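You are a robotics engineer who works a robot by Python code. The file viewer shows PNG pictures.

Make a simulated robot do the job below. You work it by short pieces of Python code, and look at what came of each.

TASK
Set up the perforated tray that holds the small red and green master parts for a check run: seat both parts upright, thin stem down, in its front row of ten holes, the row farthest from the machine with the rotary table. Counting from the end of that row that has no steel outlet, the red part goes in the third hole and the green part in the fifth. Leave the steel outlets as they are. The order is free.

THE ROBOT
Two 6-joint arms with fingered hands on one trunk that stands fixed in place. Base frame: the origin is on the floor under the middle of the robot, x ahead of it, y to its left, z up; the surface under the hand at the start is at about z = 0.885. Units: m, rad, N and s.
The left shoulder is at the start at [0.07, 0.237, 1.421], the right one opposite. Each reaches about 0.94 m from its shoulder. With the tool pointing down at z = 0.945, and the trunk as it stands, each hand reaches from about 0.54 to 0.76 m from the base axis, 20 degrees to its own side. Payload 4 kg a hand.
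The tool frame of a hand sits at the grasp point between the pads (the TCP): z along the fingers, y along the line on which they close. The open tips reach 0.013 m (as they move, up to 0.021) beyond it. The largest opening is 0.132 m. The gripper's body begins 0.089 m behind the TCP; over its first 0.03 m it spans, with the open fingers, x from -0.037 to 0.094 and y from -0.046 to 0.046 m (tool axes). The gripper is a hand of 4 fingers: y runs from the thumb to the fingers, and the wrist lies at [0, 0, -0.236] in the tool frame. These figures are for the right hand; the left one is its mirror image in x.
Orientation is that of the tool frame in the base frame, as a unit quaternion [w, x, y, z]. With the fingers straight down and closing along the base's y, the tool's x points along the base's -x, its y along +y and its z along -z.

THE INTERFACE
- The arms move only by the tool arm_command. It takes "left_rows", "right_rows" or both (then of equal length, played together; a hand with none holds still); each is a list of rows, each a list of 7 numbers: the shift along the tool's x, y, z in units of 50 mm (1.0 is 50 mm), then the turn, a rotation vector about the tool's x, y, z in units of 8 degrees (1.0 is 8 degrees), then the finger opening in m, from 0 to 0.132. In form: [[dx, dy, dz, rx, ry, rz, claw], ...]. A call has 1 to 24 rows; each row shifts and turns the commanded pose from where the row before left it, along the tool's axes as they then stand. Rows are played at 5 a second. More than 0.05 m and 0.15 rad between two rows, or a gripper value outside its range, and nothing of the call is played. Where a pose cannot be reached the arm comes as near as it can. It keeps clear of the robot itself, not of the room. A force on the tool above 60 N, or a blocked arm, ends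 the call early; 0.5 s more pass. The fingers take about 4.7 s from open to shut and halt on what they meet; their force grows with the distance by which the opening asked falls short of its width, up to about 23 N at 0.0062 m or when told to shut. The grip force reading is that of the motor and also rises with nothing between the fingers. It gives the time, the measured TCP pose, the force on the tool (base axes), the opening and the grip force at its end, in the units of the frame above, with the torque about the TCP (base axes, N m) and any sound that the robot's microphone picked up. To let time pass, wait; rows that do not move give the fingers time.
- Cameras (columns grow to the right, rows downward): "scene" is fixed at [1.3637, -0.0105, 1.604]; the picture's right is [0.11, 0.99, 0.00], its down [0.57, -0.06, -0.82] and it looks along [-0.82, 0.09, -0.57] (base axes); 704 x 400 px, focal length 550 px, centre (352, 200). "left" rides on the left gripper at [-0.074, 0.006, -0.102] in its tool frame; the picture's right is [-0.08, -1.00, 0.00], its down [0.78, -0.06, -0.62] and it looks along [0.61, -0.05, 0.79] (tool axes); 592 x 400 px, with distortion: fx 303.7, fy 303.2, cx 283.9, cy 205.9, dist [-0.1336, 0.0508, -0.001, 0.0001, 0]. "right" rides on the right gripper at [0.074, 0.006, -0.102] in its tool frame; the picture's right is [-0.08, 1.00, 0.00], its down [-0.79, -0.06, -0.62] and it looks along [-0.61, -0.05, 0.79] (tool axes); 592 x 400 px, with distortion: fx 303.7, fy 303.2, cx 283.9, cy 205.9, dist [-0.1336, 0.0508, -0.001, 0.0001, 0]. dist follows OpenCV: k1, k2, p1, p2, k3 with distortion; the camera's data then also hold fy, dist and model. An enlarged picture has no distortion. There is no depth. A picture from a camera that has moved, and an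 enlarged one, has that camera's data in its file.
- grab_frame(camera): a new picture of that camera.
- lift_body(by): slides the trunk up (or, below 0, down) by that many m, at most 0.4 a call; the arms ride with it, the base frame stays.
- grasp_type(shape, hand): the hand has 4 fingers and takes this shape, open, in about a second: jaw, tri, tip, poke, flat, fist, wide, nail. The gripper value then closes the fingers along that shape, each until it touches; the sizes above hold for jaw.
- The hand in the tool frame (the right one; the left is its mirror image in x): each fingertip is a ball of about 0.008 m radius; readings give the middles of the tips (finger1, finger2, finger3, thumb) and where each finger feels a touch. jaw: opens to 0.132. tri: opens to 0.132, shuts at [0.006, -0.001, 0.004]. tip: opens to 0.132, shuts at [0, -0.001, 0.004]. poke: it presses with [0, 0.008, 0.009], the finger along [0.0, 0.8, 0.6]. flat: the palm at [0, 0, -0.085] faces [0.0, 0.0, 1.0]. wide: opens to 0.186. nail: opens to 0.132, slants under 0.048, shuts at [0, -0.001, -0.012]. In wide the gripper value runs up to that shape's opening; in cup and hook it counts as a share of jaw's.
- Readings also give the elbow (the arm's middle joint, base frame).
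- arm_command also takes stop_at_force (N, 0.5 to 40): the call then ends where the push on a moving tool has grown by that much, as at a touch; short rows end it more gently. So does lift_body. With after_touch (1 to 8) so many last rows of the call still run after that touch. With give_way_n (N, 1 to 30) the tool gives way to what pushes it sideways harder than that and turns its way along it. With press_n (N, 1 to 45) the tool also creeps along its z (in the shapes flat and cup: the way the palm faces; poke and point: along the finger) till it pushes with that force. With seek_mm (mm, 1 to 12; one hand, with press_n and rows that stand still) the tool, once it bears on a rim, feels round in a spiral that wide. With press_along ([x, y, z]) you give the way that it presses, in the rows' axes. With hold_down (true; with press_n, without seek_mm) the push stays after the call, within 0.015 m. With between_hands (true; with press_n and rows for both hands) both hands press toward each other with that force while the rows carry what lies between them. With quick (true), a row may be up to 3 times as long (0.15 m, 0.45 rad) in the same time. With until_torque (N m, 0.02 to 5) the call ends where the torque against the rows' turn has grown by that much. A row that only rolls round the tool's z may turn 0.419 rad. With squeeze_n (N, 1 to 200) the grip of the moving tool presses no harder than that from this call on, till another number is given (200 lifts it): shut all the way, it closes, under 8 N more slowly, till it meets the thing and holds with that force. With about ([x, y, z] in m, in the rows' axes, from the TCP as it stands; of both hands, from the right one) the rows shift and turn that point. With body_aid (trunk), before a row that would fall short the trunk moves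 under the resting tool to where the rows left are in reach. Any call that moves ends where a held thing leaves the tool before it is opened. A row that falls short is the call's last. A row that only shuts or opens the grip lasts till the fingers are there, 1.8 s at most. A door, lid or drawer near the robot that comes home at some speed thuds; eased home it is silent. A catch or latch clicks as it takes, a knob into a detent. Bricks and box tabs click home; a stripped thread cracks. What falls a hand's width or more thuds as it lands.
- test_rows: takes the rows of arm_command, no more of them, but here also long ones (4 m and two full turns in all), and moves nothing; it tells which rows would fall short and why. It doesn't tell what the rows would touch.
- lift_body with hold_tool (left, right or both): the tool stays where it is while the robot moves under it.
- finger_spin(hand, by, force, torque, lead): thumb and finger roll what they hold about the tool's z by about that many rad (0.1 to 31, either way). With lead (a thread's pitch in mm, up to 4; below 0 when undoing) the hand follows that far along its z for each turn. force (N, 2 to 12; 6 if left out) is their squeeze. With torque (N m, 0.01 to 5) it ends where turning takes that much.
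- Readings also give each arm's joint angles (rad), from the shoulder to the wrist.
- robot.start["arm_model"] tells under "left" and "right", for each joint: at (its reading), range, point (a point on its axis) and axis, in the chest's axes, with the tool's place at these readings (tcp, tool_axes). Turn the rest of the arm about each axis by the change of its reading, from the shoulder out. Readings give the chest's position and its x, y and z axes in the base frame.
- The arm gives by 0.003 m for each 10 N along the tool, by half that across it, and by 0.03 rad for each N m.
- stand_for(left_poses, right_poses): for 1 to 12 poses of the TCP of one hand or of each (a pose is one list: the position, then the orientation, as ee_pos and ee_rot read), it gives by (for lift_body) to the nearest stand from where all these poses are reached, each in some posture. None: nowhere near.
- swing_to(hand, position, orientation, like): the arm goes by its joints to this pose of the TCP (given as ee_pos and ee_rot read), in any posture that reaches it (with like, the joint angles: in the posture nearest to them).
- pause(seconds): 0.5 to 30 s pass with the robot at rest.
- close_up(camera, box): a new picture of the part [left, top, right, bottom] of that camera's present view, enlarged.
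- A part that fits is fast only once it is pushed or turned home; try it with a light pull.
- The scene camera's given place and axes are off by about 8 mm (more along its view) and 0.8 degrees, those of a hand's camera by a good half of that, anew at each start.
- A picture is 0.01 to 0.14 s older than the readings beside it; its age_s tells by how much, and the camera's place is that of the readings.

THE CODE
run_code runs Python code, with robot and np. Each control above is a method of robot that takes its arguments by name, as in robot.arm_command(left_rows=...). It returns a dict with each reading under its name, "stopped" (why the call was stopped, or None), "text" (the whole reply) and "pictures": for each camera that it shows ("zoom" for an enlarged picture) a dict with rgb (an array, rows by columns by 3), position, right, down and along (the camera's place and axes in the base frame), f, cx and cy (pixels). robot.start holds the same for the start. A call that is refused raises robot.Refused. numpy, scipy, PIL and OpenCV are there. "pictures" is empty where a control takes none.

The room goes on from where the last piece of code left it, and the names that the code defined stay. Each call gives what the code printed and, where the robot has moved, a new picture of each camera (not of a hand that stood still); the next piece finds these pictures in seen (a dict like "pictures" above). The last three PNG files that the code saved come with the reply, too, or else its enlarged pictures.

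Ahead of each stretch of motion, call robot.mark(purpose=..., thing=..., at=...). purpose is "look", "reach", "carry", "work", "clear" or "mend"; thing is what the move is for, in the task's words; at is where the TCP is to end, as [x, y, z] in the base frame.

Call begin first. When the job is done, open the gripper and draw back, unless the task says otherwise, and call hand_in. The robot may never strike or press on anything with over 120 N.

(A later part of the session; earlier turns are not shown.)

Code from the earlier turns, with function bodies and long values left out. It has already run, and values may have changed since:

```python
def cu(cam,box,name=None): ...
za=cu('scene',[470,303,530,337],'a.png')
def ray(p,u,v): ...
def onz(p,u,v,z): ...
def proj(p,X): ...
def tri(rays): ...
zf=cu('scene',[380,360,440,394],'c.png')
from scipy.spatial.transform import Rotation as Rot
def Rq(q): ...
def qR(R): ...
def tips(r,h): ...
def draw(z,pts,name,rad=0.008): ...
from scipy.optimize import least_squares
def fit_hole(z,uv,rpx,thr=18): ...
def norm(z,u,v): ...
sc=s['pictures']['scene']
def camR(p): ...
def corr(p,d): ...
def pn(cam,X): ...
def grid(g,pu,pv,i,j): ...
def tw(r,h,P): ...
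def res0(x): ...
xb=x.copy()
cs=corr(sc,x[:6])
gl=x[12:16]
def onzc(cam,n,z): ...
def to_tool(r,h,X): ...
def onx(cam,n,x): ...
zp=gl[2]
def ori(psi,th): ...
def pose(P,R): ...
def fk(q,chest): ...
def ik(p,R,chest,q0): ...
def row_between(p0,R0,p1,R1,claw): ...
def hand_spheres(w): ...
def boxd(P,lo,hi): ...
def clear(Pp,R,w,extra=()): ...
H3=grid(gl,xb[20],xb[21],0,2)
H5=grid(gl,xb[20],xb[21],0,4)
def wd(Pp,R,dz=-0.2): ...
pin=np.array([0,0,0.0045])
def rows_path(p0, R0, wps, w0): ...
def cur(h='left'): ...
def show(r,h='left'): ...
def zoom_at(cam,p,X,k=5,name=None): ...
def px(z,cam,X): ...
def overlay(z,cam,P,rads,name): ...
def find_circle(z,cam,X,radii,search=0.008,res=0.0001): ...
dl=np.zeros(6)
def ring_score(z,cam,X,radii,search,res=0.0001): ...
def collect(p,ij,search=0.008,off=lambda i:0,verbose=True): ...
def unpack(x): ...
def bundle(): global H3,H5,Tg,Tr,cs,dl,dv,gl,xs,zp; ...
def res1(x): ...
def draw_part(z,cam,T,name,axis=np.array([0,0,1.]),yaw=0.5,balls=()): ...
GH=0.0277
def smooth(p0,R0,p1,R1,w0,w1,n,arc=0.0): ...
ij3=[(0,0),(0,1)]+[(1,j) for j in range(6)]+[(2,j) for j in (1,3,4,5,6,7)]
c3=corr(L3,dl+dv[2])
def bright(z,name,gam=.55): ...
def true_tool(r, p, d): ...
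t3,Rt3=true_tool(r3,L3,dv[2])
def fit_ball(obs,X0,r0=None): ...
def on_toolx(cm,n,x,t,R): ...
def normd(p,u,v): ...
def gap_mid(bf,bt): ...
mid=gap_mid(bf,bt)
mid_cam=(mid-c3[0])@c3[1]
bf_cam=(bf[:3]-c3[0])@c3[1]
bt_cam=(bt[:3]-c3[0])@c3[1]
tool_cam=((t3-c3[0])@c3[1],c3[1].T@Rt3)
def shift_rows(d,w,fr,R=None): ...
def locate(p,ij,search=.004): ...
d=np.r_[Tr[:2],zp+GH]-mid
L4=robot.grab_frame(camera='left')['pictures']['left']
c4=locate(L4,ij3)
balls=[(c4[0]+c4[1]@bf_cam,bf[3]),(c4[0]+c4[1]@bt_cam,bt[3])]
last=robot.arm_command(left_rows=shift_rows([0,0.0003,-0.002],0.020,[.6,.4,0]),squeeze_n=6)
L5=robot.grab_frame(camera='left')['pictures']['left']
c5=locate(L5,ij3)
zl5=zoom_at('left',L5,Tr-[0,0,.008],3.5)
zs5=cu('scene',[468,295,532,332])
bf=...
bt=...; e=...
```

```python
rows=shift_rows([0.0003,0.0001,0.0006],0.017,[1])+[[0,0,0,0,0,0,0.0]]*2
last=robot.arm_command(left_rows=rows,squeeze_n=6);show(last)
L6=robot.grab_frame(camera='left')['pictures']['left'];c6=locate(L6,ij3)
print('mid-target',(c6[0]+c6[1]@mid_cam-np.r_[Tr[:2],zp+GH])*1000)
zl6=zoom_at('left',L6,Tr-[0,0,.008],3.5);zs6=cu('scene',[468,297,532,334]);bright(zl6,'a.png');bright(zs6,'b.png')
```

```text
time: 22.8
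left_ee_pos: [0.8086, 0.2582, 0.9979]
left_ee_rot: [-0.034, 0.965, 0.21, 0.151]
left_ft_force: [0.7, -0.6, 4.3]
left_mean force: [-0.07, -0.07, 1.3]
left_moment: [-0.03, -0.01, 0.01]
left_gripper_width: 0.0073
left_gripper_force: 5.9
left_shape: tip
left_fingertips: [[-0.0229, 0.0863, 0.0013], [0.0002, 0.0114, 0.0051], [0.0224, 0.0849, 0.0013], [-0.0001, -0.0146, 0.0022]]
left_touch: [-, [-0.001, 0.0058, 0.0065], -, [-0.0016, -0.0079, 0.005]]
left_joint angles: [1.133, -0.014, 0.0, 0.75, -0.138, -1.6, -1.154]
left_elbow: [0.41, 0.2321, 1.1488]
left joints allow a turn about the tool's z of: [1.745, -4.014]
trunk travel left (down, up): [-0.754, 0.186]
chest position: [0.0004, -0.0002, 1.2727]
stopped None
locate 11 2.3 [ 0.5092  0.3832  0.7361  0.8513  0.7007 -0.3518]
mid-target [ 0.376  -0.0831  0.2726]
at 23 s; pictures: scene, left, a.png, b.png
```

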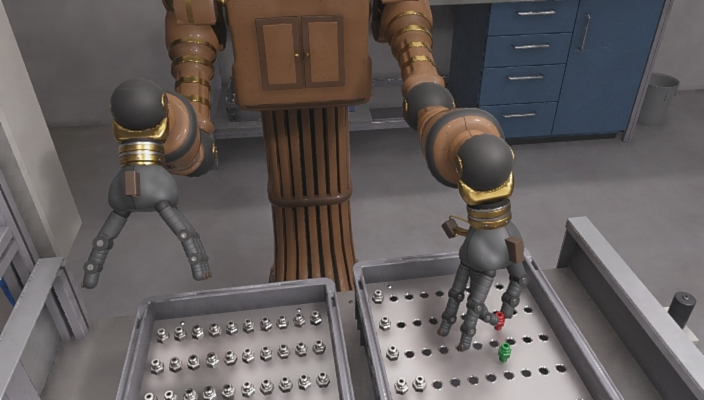

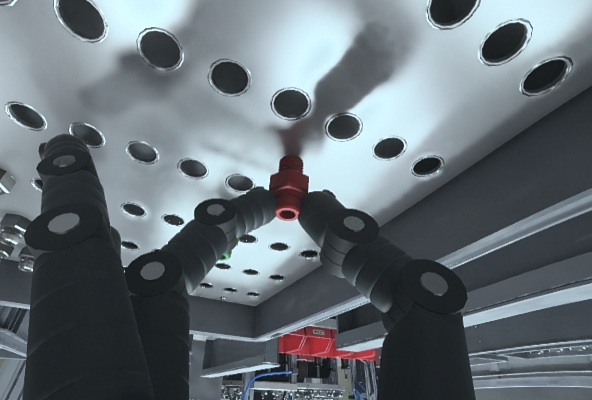

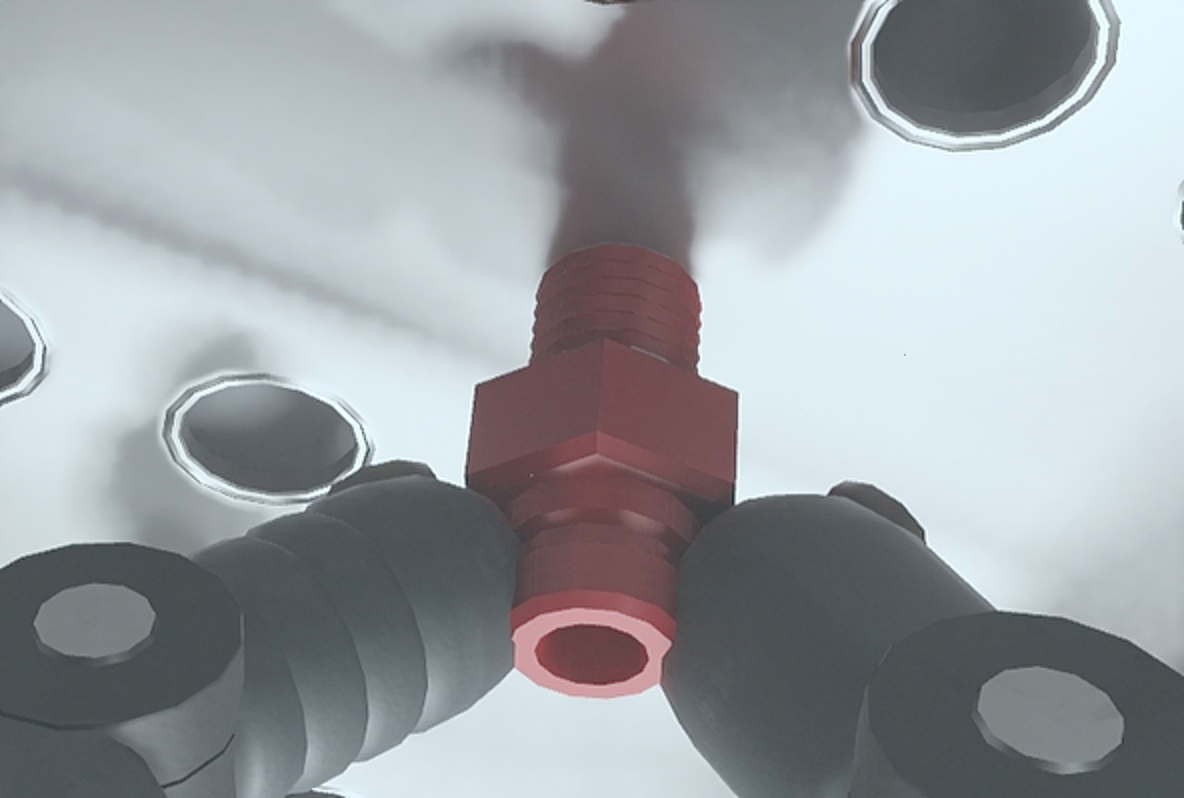

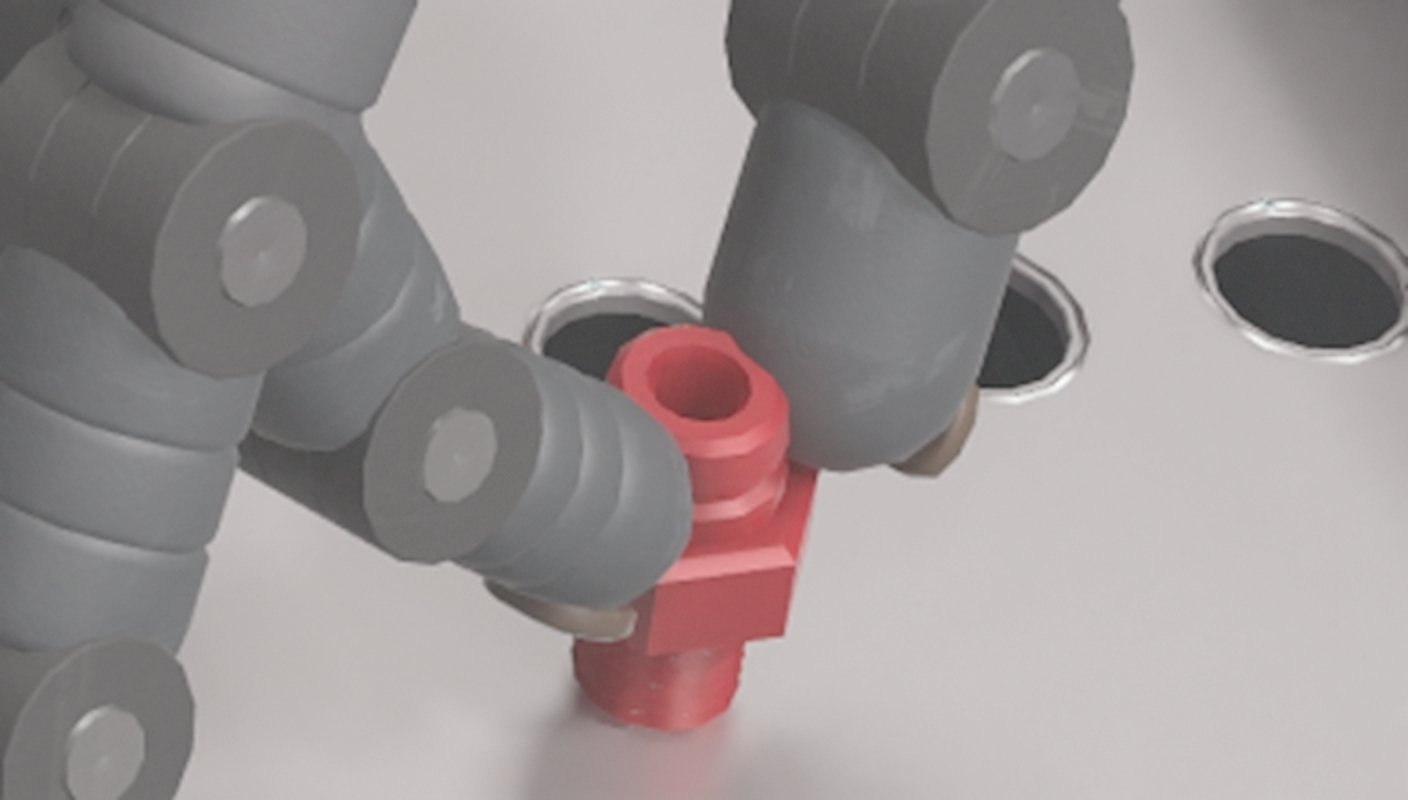

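```python
def hand_spheres(w):
    out=[];u=(w-.010)/.014
    def seg(a,b,ra,rb,tag):
        for t in np.linspace(0,1,7): out.append((np.array(a)*(1-t)+np.array(b)*t,ra*(1-t)+rb*t,tag))
    def mix(a,b,u): return np.array(a)*(1-u)+np.array(b)*u
    def finger(x,b,k1,k2,tip,r,tag):
        f=lambda v:[x,v[0],v[1]]
        seg(f(b),f(k1),r+.002,r+.002,tag);seg(f(k1),f(k2),r+.001,r+.001,tag);seg(f(k2),f(tip),r,r,tag+'_')
        for k,rr,hw in [(k1,r+.002,r+.0035),(k2,r+.001,r+.0025)]:
            for a in np.linspace(0,2*np.pi,12,endpoint=False):
                for sx in (-1,1): out.append((np.array([x+sx*hw,k[0]+rr*np.cos(a),k[1]+rr*np.sin(a)]),0,tag+'k'))
    finger(0,(-.03,-.087),mix((-.044,-.043),(-.048,-.045),u),mix((-.023,-.016),(-.029,-.016),u),mix((-.014,.0035),(-.0212,.0038),u),.0095,'th')
    finger(0,(.03,-.085),mix((.043,-.041),(.047,-.0425),u),mix((.031,-.011),(.037,-.012),u),mix((.013,.0045),(.0196,.0045),u),.008,'f2')
    v=np.clip(u,0,1)
    for x_ in (-.023,.023): finger(x_,(.03,-.085),mix((.06,-.051),(.065,-.055),v),mix((.078,-.022),(.089,-.03),v),mix((.086,.0013),(.101,-.011),v),.0085,'idle')
    for x_ in np.linspace(-.094,.037,8):
        for y_ in ((-.046,-.02,0,.02,.046) if x_>-.045 else (-.015,.005,.025)):
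            for z_ in (-.089,-.119): out.append((np.array([x_,y_,z_]),0,'body'))
    return np.array([o[0] for o in out]),np.array([o[1] for o in out]),np.array([o[2] for o in out])
for psi in [10,15,20,25]:
    print('H3',psi,[clear(H3+[0,0,.015],ori(psi,17),w,[(Tg,.03)]) for w in (.01,.022)])
for psi in [5,10,15,20,25]:
    print('H5',psi,[clear(H5+[0,0,.019],ori(psi,27),w,[(H3,.018)]) for w in (.01,.022)])
```

```text
H3 10 [[(2.8, 'plate', 'idle_'), (9.4, 'front', 'idlek')], [(6.2, 'plate', 'th_'), (9.5, 'front', 'idlek')]]
H3 15 [[(2.8, 'plate', 'idle_'), (11.1, 'front', 'thk')], [(6.2, 'plate', 'th_'), (11.5, 'front', 'thk')]]
H3 20 [[(2.8, 'plate', 'idle_'), (9.0, 'front', 'thk')], [(6.2, 'plate', 'th_'), (9.4, 'front', 'thk')]]
H3 25 [[(2.8, 'plate', 'idle_'), (7.4, 'front', 'thk')], [(6.2, 'plate', 'th_'), (8.4, 'front', 'thk')]]
H5 5 [[(-1.1, 'front', 'idlek'), (2.9, 'plate', 'idle_')], [(-1.5, 'front', 'idlek'), (10.2, 'plate', 'th_')]]
H5 10 [[(2.9, 'plate', 'idle_'), (4.2, 'front', 'idlek')], [(4.5, 'front', 'idlek'), (6.3, 'steel09', 'idle_')]]
H5 15 [[(2.9, 'plate', 'idle_'), (6.2, 'front', 'idlek')], [(5.3, 'steel09', 'idle_'), (8.2, 'front', 'thk')]]
H5 20 [[(2.9, 'plate', 'idle_'), (6.3, 'front', 'thk')], [(5.3, 'steel09', 'idle_'), (7.7, 'front', 'thk')]]
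H5 25 [[(2.9, 'plate', 'idle_'), (6.2, 'front', 'thk')], [(6.0, 'front', 'th'), (6.7, 'steel09', 'idle_')]]
at 23 s; pictures: none, as the robot has not moved
```

```python
p0,R0=cur();Rz_=lambda a:Rot.from_euler('z',a,degrees=True).as_matrix()
off=R0.T@(np.r_[Tr[:2]+[-.0006,.0013],zp]-p0)   # stem end in the tool frame
R1=Rz_(-9)@R0;p1=H3+[0,0,.006]-R1@off
W=[(p0+[0,0,.002],R0,0,1),(p0+[0,0,.007],R0,0,1)]+smooth(p0+[0,0,.012],R0,p1+[0,0,.003],R1,0,0,8,arc=.008)+[(p1,R1,0,1)]
print(min(clear(p+R@pin,R,.01,[(Tg,.03)])[0] for p,R,w,_ in W))
rows=rows_path(p0,R0,W,0.0);t=robot.test_rows(left_rows=rows);print(t['text'])
if t['text'].startswith('every'):
    robot.mark(purpose='carry',thing='red master part',at=[float(v) for v in p1-[0,0,.0185]])
    last=robot.arm_command(left_rows=rows);show(last);print(p1)
    ijf=[(i,j) for i in range(3) for j in range(7)]
    L7=robot.grab_frame(camera='left')['pictures']['left'];c7=locate(L7,ijf)
    zl7=zoom_at('left',L7,H3+[0,0,.016],3.5);zs7=zoom_at('scene',sc,H3+[0,0.012,.005],10);bright(zl7,'a.png');bright(zs7,'b.png')
```

```text
(16.5, 'plate', 'idle_')
every row is in reach
left fingertips at the last pose, as now bent (base frame): [[0.723, 0.177, 0.995], [0.725, 0.255, 0.998], [0.765, 0.191, 1.009], [0.717, 0.279, 1.0]]
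time: 25.3
left_ee_pos: [0.7201, 0.266, 1.0033]
left_ee_rot: [-0.022, 0.978, 0.136, 0.154]
left_ft_force: [0.5, 0.1, 0.3]
left_moment: [0.01, -0.03, -0.01]
left_gripper_width: 0.0055
left_gripper_force: 3.0
left_shape: tip
left_fingertips: [[-0.023, 0.0951, -0.0047], [0.0004, 0.0108, 0.0054], [0.023, 0.0907, -0.0036], [0.0, -0.0146, 0.0042]]
left_touch: [-, [0.0001, 0.0057, 0.0054], -, [-0.0011, -0.0083, 0.0059]]
left_joint angles: [0.827, 0.021, 0.0, 1.372, -0.07, -1.895, -1.342]
left_elbow: [0.3564, 0.2437, 1.0526]
left joints allow a turn about the tool's z of: [1.571, -4.189]
trunk travel left (down, up): [-0.754, 0.186]
chest position: [0.0009, -0.0001, 1.2727]
stopped None
[0.7211 0.2651 1.0039]
locate 14 3.5 [-0.1497  1.0438  2.0473  0.4918  0.206   0.6987]
at 25 s; pictures: scene, left, a.png, b.png
```

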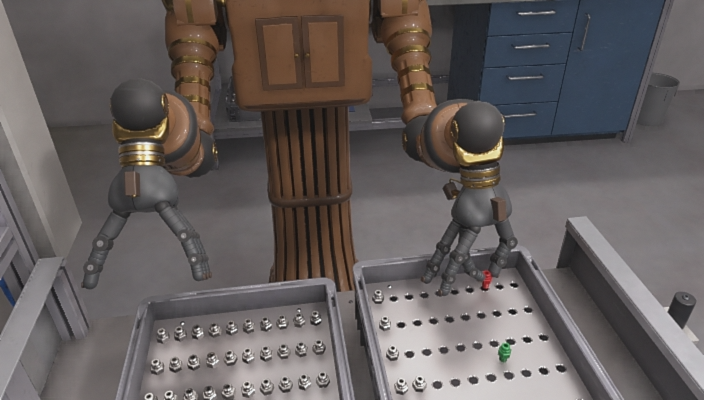

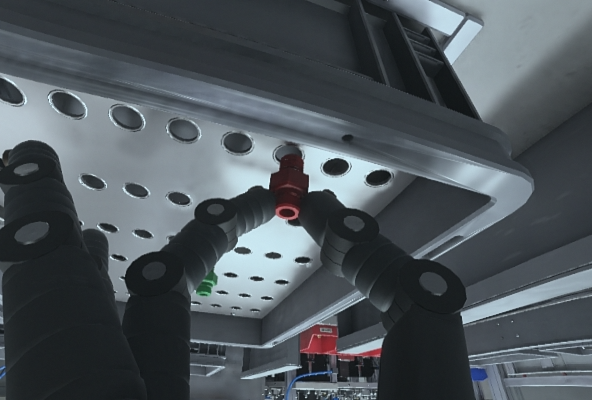

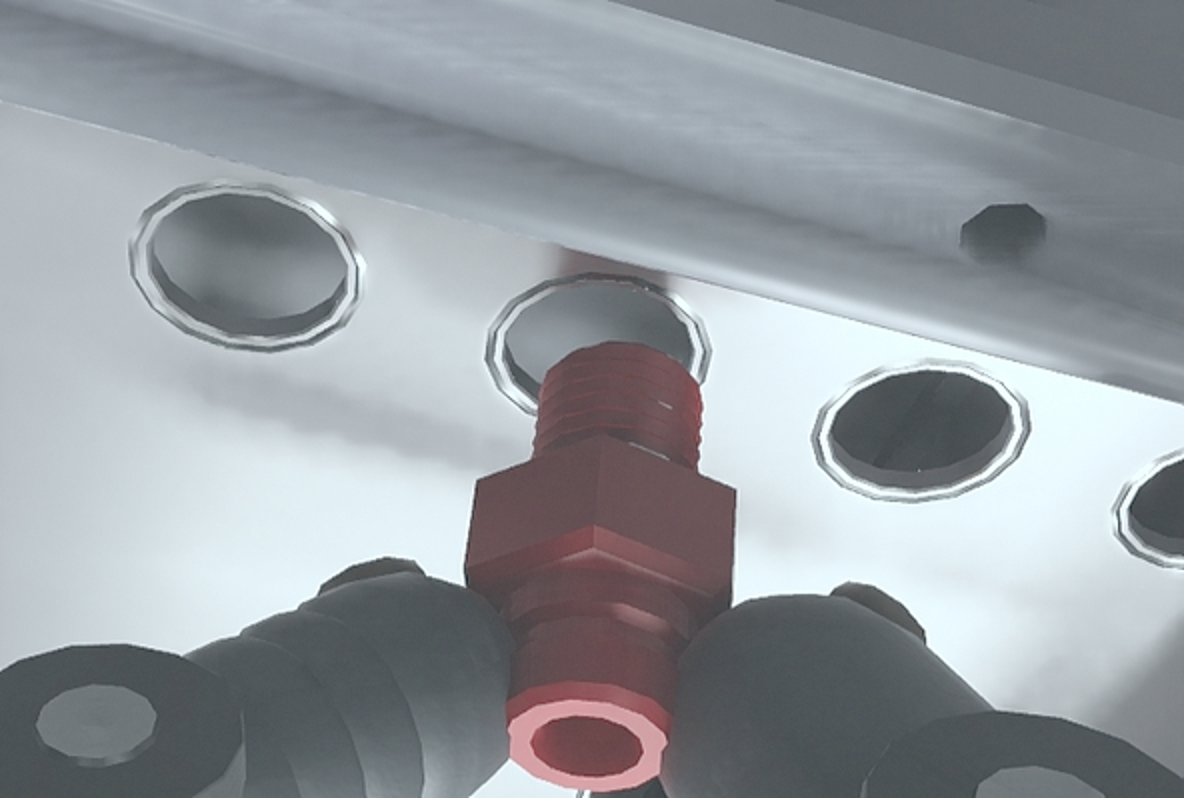

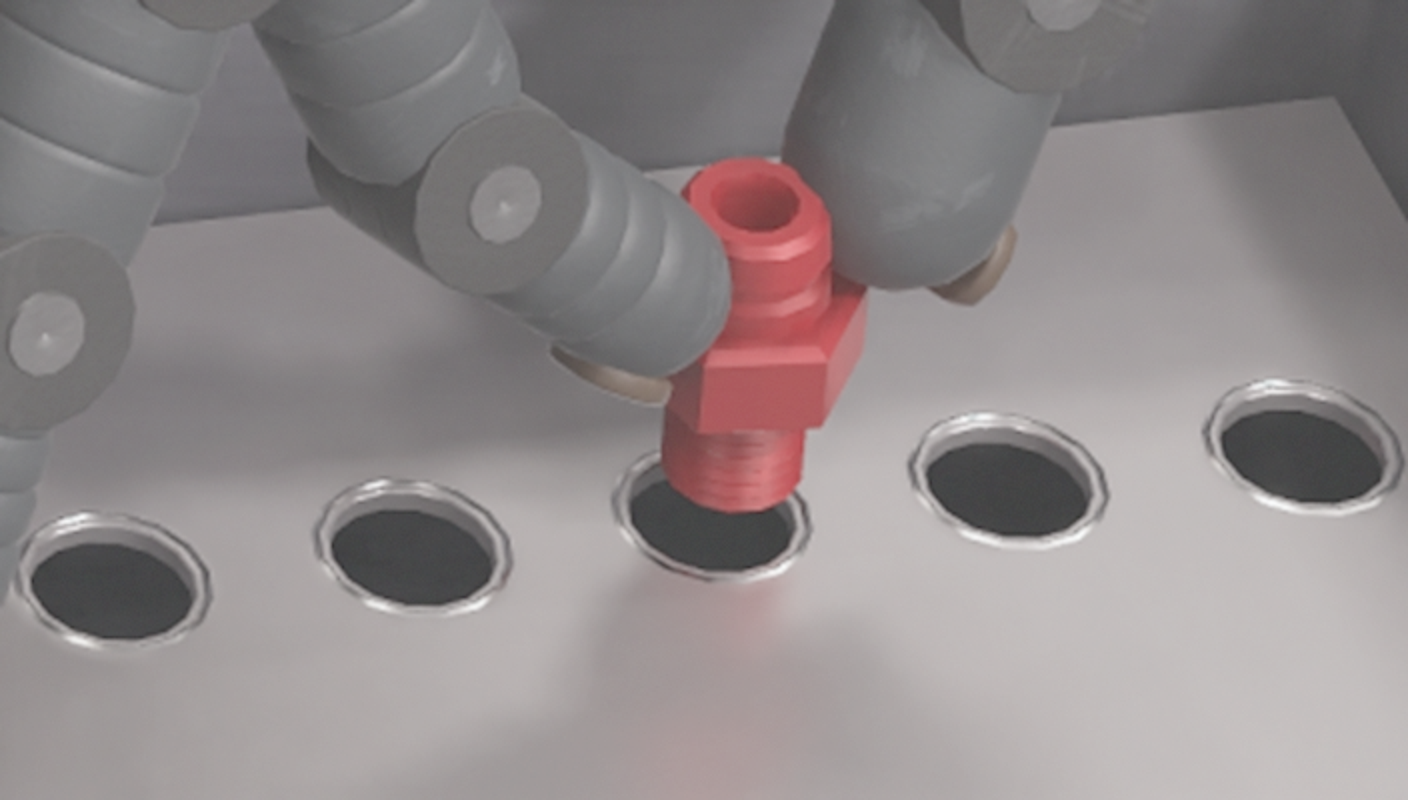

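```python
def cray(cm,n):
    d=cm[1]@np.r_[n,1];return cm[0],d/np.linalg.norm(d)
def fit_ring(obs,X0):
    def f(v):
        return np.array([np.linalg.norm(onzc(cm,norm(z,u/2,w/2),v[2])[:2]-v[:2])-v[3] for cm,z,U in obs for u,w in U])*1000
    o=least_squares(f,np.r_[X0,.0057],x_scale=.001);return o.x,o.fun
b0,e=fit_ring([(c5,zl5,[(527,295),(540,272),(570,253),(605,247),(650,254),(677,275),(688,295)]),(cs,za,[(2*a,2*b) for a,b in [(270,300),(285,320),(310,332),(335,332),(355,320),(361,305)]])],np.r_[Tr[:2],zp]);print((b0[:3]-np.r_[Tr[:2],zp])*1000,b0[3],e.round(2))
b,e=fit_ring([(c7,zl7,[(540,392),(550,370),(580,349),(615,341),(660,349),(688,371),(700,390)]),(cs,zs7,[(663,465),(680,490),(715,508),(745,511),(780,502),(800,478)])],H3+[0,0,.006]);print('stem',(b[:3]-H3)*1000,b[3],e.round(2))
T,e=tri([cray(c7,norm(zl7,587/2,745/2)),cray(cs,norm(zs7,756/2,204/2))]);print('top',(T-H3)*1000,e)
print('hole px',px(zl7,c7,H3)*2,px(zs7,cs,H3)*2)
```

```text
[ 0.0156 -0.0375  1.1464] 0.005701823092946891 [-0.02 -0.07 -0.01 -0.    0.11 -0.08 -0.05  0.07 -0.01  0.05 -0.02 -0.07  0.11]
stem [-1.0282  1.3405  4.5909] 0.005604620660878573 [ 0.06  0.03  0.03  0.11  0.02 -0.17  0.03 -0.13 -0.04  0.04 -0.03 -0.03  0.1 ]
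top [-0.4615 -0.3789 33.7083] [np.float64(5.078940457355561e-05), np.float64(5.0789404573497856e-05)]
hole px [598.1367 354.7351] [710.6154 514.8706]
at 25 s; pictures: none, as the robot has not moved
```

```python
def align_rows(cm,stem,top,goal,w,fr):
    t=cm[0]+cm[1]@tool_cam[0];R=cm[1]@tool_cam[1]
    a=top-stem;a/=np.linalg.norm(a);rv=np.cross(a,[0,0,1.]);W=[]
    for u in np.cumsum(fr):
        M=Rot.from_rotvec(rv*u).as_matrix();W.append((stem+(goal-stem)*u+M@(t-stem),M@R,w,1))
    return rows_path(t,R,W,w)
rows=align_rows(c7,b[:3],T,H3+[0,0,.00115+.0012],0.0,[.45,.4,.15])
last=robot.arm_command(left_rows=rows);show(last)
L8=robot.grab_frame(camera='left')['pictures']['left'];c8=locate(L8,ijf)
zl8=zoom_at('left',L8,H3+[0,0,.016],3.5);zs8=zoom_at('scene',sc,H3+[0,0.012,.005],10);bright(zl8,'a.png');bright(zs8,'b.png')
def carry(X,ca,cb): return cb[0]+cb[1]@((X-ca[0])@ca[1])
print('stem',(carry(b[:3],c7,c8)-H3)*1000,'top',(carry(T,c7,c8)-H3)*1000)
```

```text
time: 26.3
left_ee_pos: [0.7209, 0.2664, 1.0005]
left_ee_rot: [0.011, 0.977, 0.141, 0.159]
left_ft_force: [0.0, 0.5, -0.5]
left_moment: [0.01, -0.01, -0.03]
left_gripper_width: 0.0055
left_gripper_force: 3.0
left_shape: tip
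left_fingertips: [[-0.0231, 0.0953, -0.0058], [0.0004, 0.0108, 0.0054], [0.023, 0.0907, -0.0036], [0.0, -0.0146, 0.0042]]
left_touch: [-, [0.0001, 0.0052, 0.0061], -, [-0.0012, -0.0079, 0.0065]]
left_joint angles: [0.815, 0.051, 0.0, 1.386, 0.021, -1.88, -1.307]
left_elbow: [0.3497, 0.2549, 1.048]
left joints allow a turn about the tool's z of: [1.571, -4.189]
trunk travel left (down, up): [-0.754, 0.186]
chest position: [0.0009, -0.0001, 1.2727]
stopped None
locate 14 1.7 [-0.7266 -1.1424 -0.1206 -0.2353 -0.1195 -0.1788]
stem [ 0.4175 -1.0984  2.473 ] top [ 0.4327 -1.0276 31.6465]
at 26 s; pictures: scene, left, a.png, b.png
```

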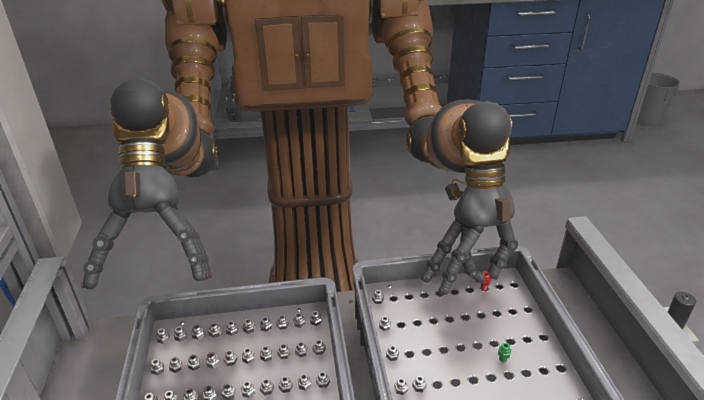

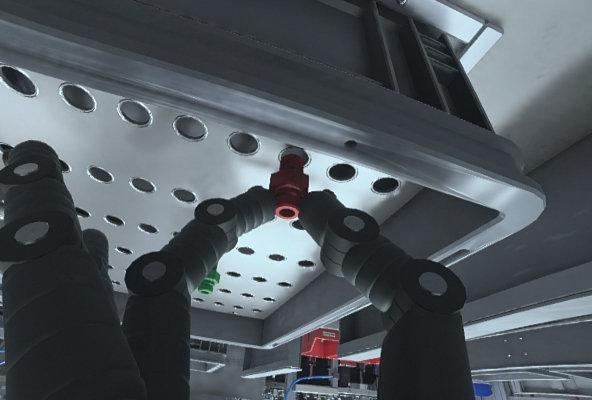

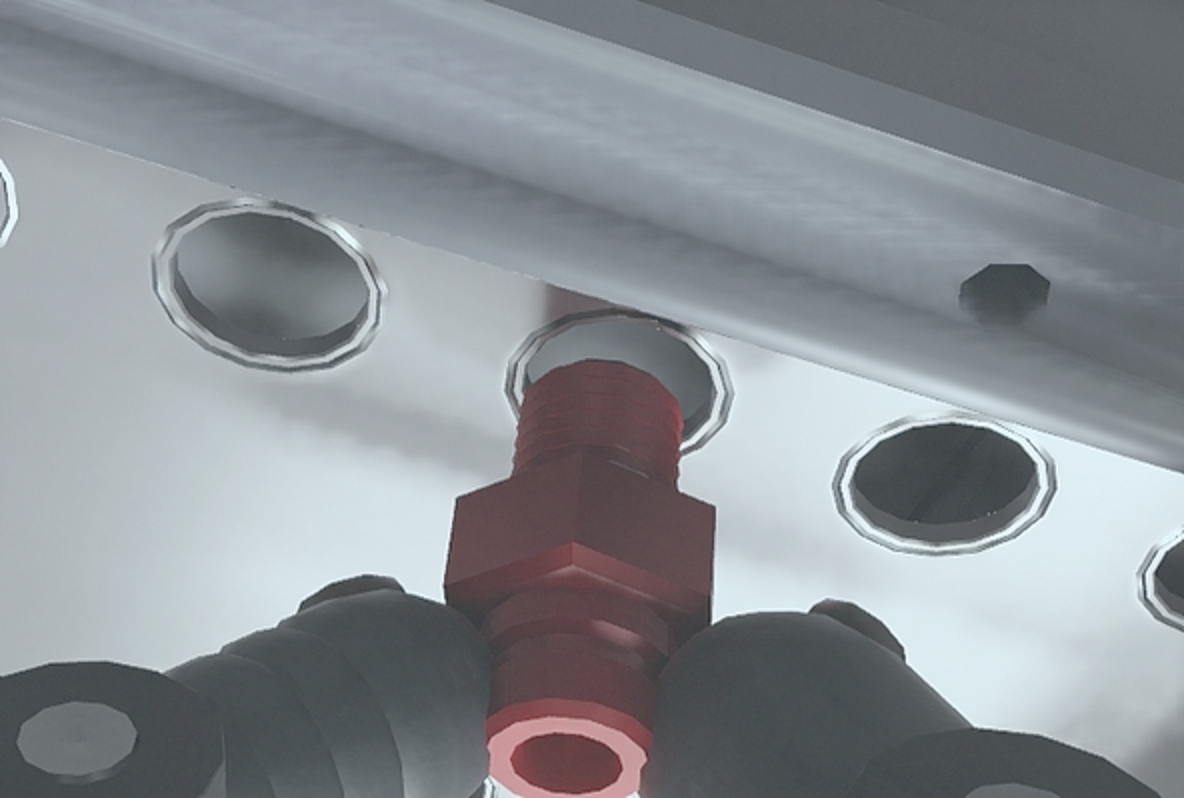

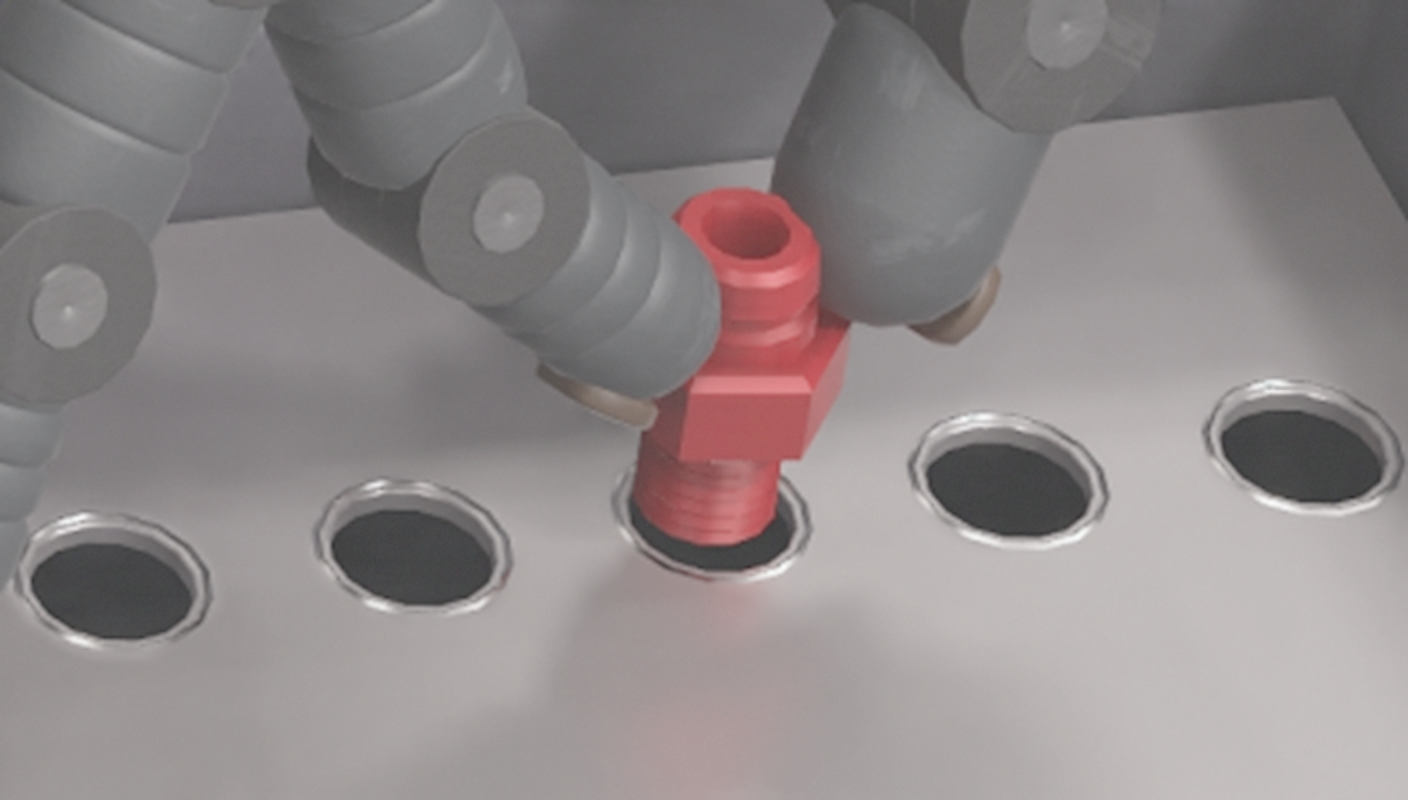

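```python
rows=shift_rows([-.0004,.001,-.0003],0.0,[.7,.3])+shift_rows([0,0,-.004],0.0,[.2,.2,.3,.3])
last=robot.arm_command(left_rows=rows,stop_at_force=2.5);show(last)
L9=robot.grab_frame(camera='left')['pictures']['left'];c9=locate(L9,ijf)
zl9=zoom_at('left',L9,H3+[0,0,.016],3.5);zs9=zoom_at('scene',sc,H3+[0,0.012,.005],10);bright(zl9,'a.png');bright(zs9,'b.png')
print('stem',(carry(b[:3],c7,c9)-H3)*1000,'top',(carry(T,c7,c9)-H3)*1000)
```

```text
time: 28.0
left_ee_pos: [0.7197, 0.2671, 0.9967]
left_ee_rot: [0.01, 0.977, 0.14, 0.16]
left_ft_force: [-0.4, 0.4, 0.2]
left_moment: [-0.02, 0.0, -0.02]
left_gripper_width: 0.0055
left_gripper_force: 2.4
left_shape: tip
left_fingertips: [[-0.0231, 0.0953, -0.0058], [0.0004, 0.0108, 0.0054], [0.023, 0.0907, -0.0036], [0.0, -0.0146, 0.0042]]
left_touch: [-, [-0.0006, 0.0048, 0.0058], -, [-0.0002, -0.0075, 0.0062]]
left_joint angles: [0.806, 0.054, 0.0, 1.388, 0.023, -1.873, -1.307]
left_elbow: [0.3502, 0.2525, 1.0488]
left joints allow a turn about the tool's z of: [1.571, -4.189]
trunk travel left (down, up): [-0.754, 0.186]
chest position: [0.0009, -0.0, 1.2727]
stopped None
locate 10 1.5 [ 0.7459  0.4502 -0.1733  0.6175 -0.0344  1.4698]
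stem [-0.1027  0.441  -2.1971] top [-0.1231  0.5072 26.9765]
at 28 s; pictures: scene, left, a.png, b.png
```

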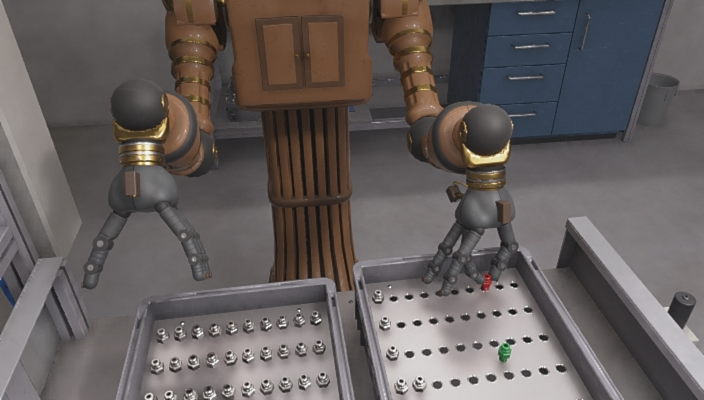

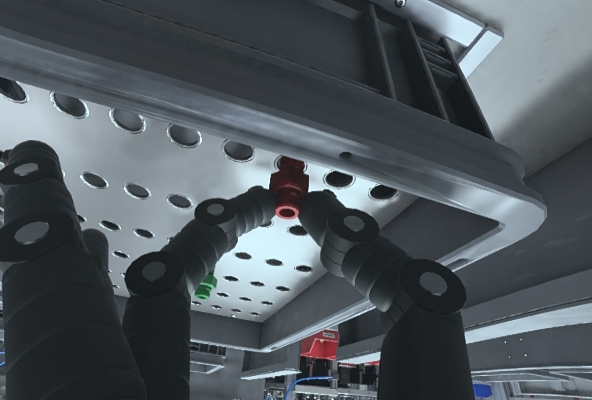

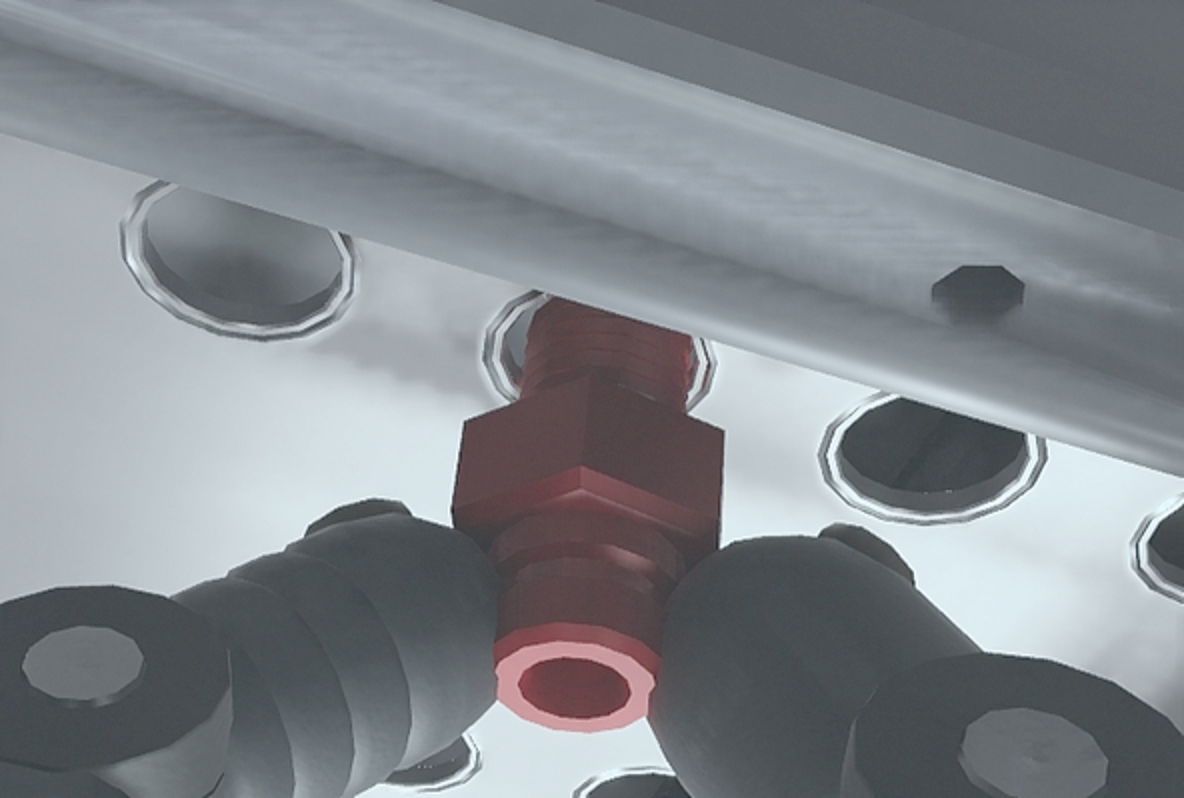

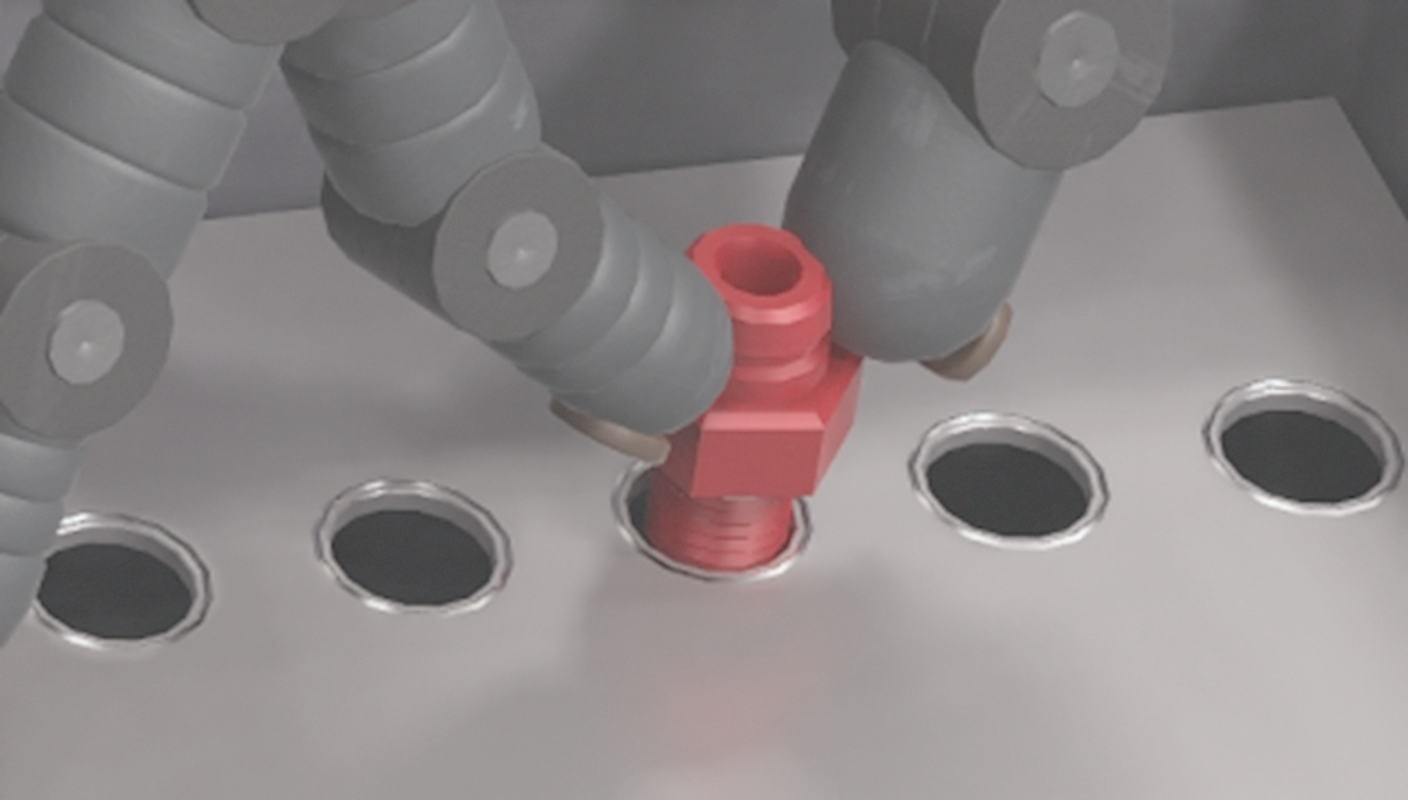

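```python
rows=shift_rows([0,-.0003,-.0105],0.0,[.2,.25,.22,.13,.1,.1])
last=robot.arm_command(left_rows=rows,stop_at_force=2.5);show(last)
L10=robot.grab_frame(camera='left')['pictures']['left'];c10=locate(L10,[(i,j) for i in range(1,4) for j in range(7)])
zs10=zoom_at('scene',sc,H3+[0,0.012,.005],10);bright(zs10,'b.png')
print('stem',(carry(b[:3],c7,c10)-H3)*1000,'top',(carry(T,c7,c10)-H3)*1000)
for uv,ij in [((251,246),(3,9)),((470,218),(3,8))]:
    o_,d_=cray(cs,norm(zf,*uv));X,e=tri([(o_,d_),(grid(gl,xb[20],xb[21],*ij),np.array([0,0,1.]))]);print('steel top height',X[2]-zp,e)
```

```text
time: 29.6
left_ee_pos: [0.7197, 0.2675, 0.9878]
left_ee_rot: [0.009, 0.977, 0.14, 0.16]
left_ft_force: [-0.8, 0.6, 1.8]
left_moment: [0.03, -0.01, 0.0]
left_gripper_width: 0.0055
left_gripper_force: 3.1
left_shape: tip
left_fingertips: [[-0.0238, 0.0967, -0.0062], [-0.0003, 0.0098, 0.0063], [0.023, 0.0907, -0.0036], [0.0, -0.0146, 0.0042]]
left_touch: [-, [0.0005, 0.0046, 0.0065], -, [-0.0012, -0.0077, 0.006]]
left_joint angles: [0.792, 0.052, 0.0, 1.381, 0.021, -1.852, -1.307]
left_elbow: [0.347, 0.2549, 1.0425]
left joints allow a turn about the tool's z of: [1.571, -4.189]
trunk travel left (down, up): [-0.754, 0.186]
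chest position: [0.0005, -0.0002, 1.2727]
stopped None
locate 6 5.4 [-0.9267 -1.6647  0.4966  0.3941  0.6352 -1.0654]
stem [  0.2001  -0.4882 -11.357 ] top [ 0.1234 -0.4481 17.8165]
steel top height 0.01865192129605109 [np.float64(8.738183892986217e-05), np.float64(8.738183892987069e-05)]
steel top height 0.018625490983982473 [np.float64(1.2747979994619568e-05), np.float64(1.2747979994612533e-05)]
at 30 s; pictures: scene, left, b.png
```

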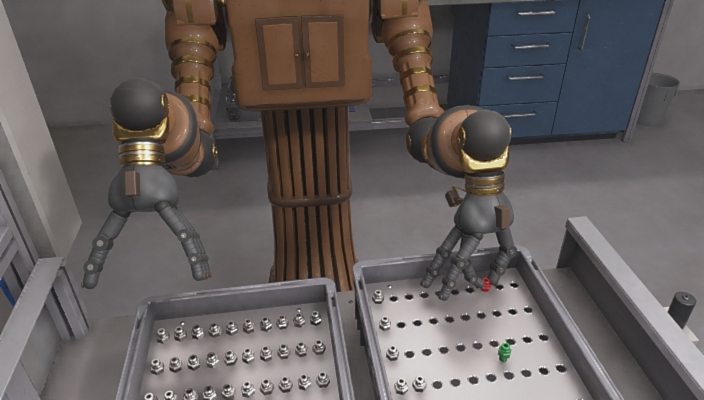

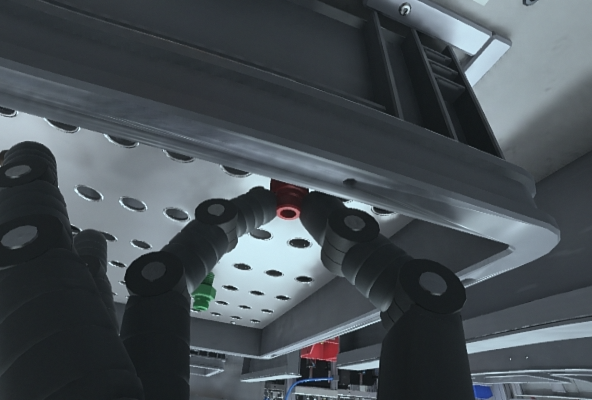

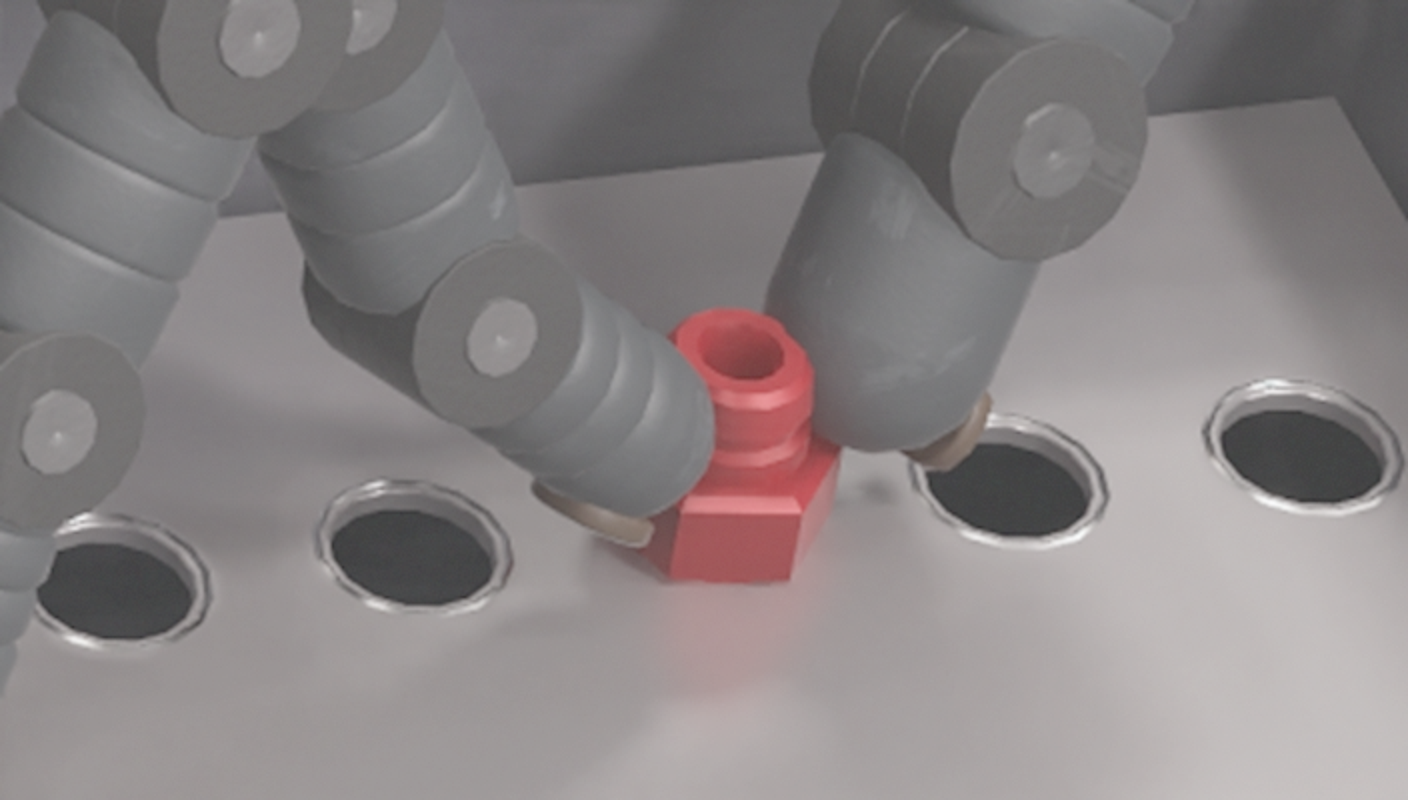

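```python
def ori3(psi,th,roll): return Rz_(psi)@Rot.from_euler('x',-roll,degrees=True).as_matrix()@ori(0,th)
Pg=np.r_[Tg[:2],zp+.028]
for psi,th in [(0,26),(10,27),(15,27),(15,28),(18,28),(20,29),(25,30)]:
    R=ori3(psi,th,3);print(psi,th,wd(Pg,R,-.1486),clear(Pg,R,.024,[(H3,.019)]),R[:,1])
for th in (27,28,29):
  for psi in [10,13,16,19]:
    print('H5',th,psi,[clear(H5+[0,0,.016],ori3(psi,th,3),w,[(H3,.019)]) for w in (.01,.02)])
```

```text
0 26 0.6929 [(18.0, 'plate', 'th_'), (34.2, 'steel38', 'idle_')] [ 0.     -0.9986  0.0523]
10 27 0.6887 [(18.0, 'plate', 'th_'), (28.9, 'steel38', 'idle_')] [ 0.1734 -0.9835  0.0523]
15 27 0.6897 [(18.0, 'plate', 'th_'), (21.9, 'steel38', 'idle_')] [ 0.2585 -0.9646  0.0523]
15 28 0.6864 [(18.0, 'plate', 'th_'), (21.6, 'steel38', 'idle_')] [ 0.2585 -0.9646  0.0523]
18 28 0.6876 [(18.0, 'plate', 'th_'), (18.1, 'steel38', 'idle_')] [ 0.3086 -0.9498  0.0523]
20 29 0.6854 [(16.0, 'steel38', 'idle_'), (18.0, 'plate', 'th_')] [ 0.3416 -0.9384  0.0523]
25 30 0.6857 [(13.3, 'steel38', 'idle_'), (18.0, 'plate', 'th_')] [ 0.422  -0.9051  0.0523]
H5 27 10 [[(4.3, 'front', 'idle'), (4.4, 'plate', 'idle_')], [(4.7, 'front', 'idlek'), (6.2, 'plate', 'th_')]]
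H5 27 13 [[(4.2, 'front', 'thk'), (4.4, 'plate', 'idle_')], [(3.9, 'front', 'thk'), (6.2, 'plate', 'th_')]]
H5 27 16 [[(2.4, 'front', 'thk'), (4.4, 'plate', 'idle_')], [(2.9, 'front', 'thk'), (6.2, 'plate', 'th_')]]
H5 27 19 [[(1.8, 'front', 'thk'), (4.4, 'plate', 'idle_')], [(2.0, 'front', 'thk'), (6.2, 'plate', 'th_')]]
H5 28 10 [[(3.4, 'front', 'idlek'), (4.0, 'plate', 'idle_')], [(4.1, 'front', 'idlek'), (6.2, 'plate', 'th_')]]
H5 28 13 [[(3.5, 'front', 'thk'), (4.0, 'plate', 'idle_')], [(3.2, 'front', 'thk'), (6.2, 'plate', 'th_')]]
H5 28 16 [[(1.7, 'front', 'thk'), (4.0, 'plate', 'idle_')], [(2.2, 'front', 'thk'), (6.2, 'plate', 'th_')]]
H5 28 19 [[(1.2, 'front', 'thk'), (4.0, 'plate', 'idle_')], [(1.5, 'front', 'thk'), (6.2, 'plate', 'th_')]]
H5 29 10 [[(2.5, 'front', 'idlek'), (3.7, 'plate', 'idle_')], [(3.7, 'front', 'idlek'), (6.2, 'plate', 'th_')]]
H5 29 13 [[(2.8, 'front', 'idlek'), (3.7, 'plate', 'idle_')], [(2.5, 'front', 'thk'), (6.2, 'plate', 'th_')]]
H5 29 16 [[(1.0, 'front', 'thk'), (3.7, 'plate', 'idle_')], [(1.6, 'front', 'thk'), (6.2, 'plate', 'th_')]]
H5 29 19 [[(0.7, 'front', 'thk'), (3.7, 'plate', 'idle_')], [(0.9, 'front', 'thk'), (6.2, 'plate', 'th_')]]
at 30 s; pictures: none, as the robot has not moved
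```

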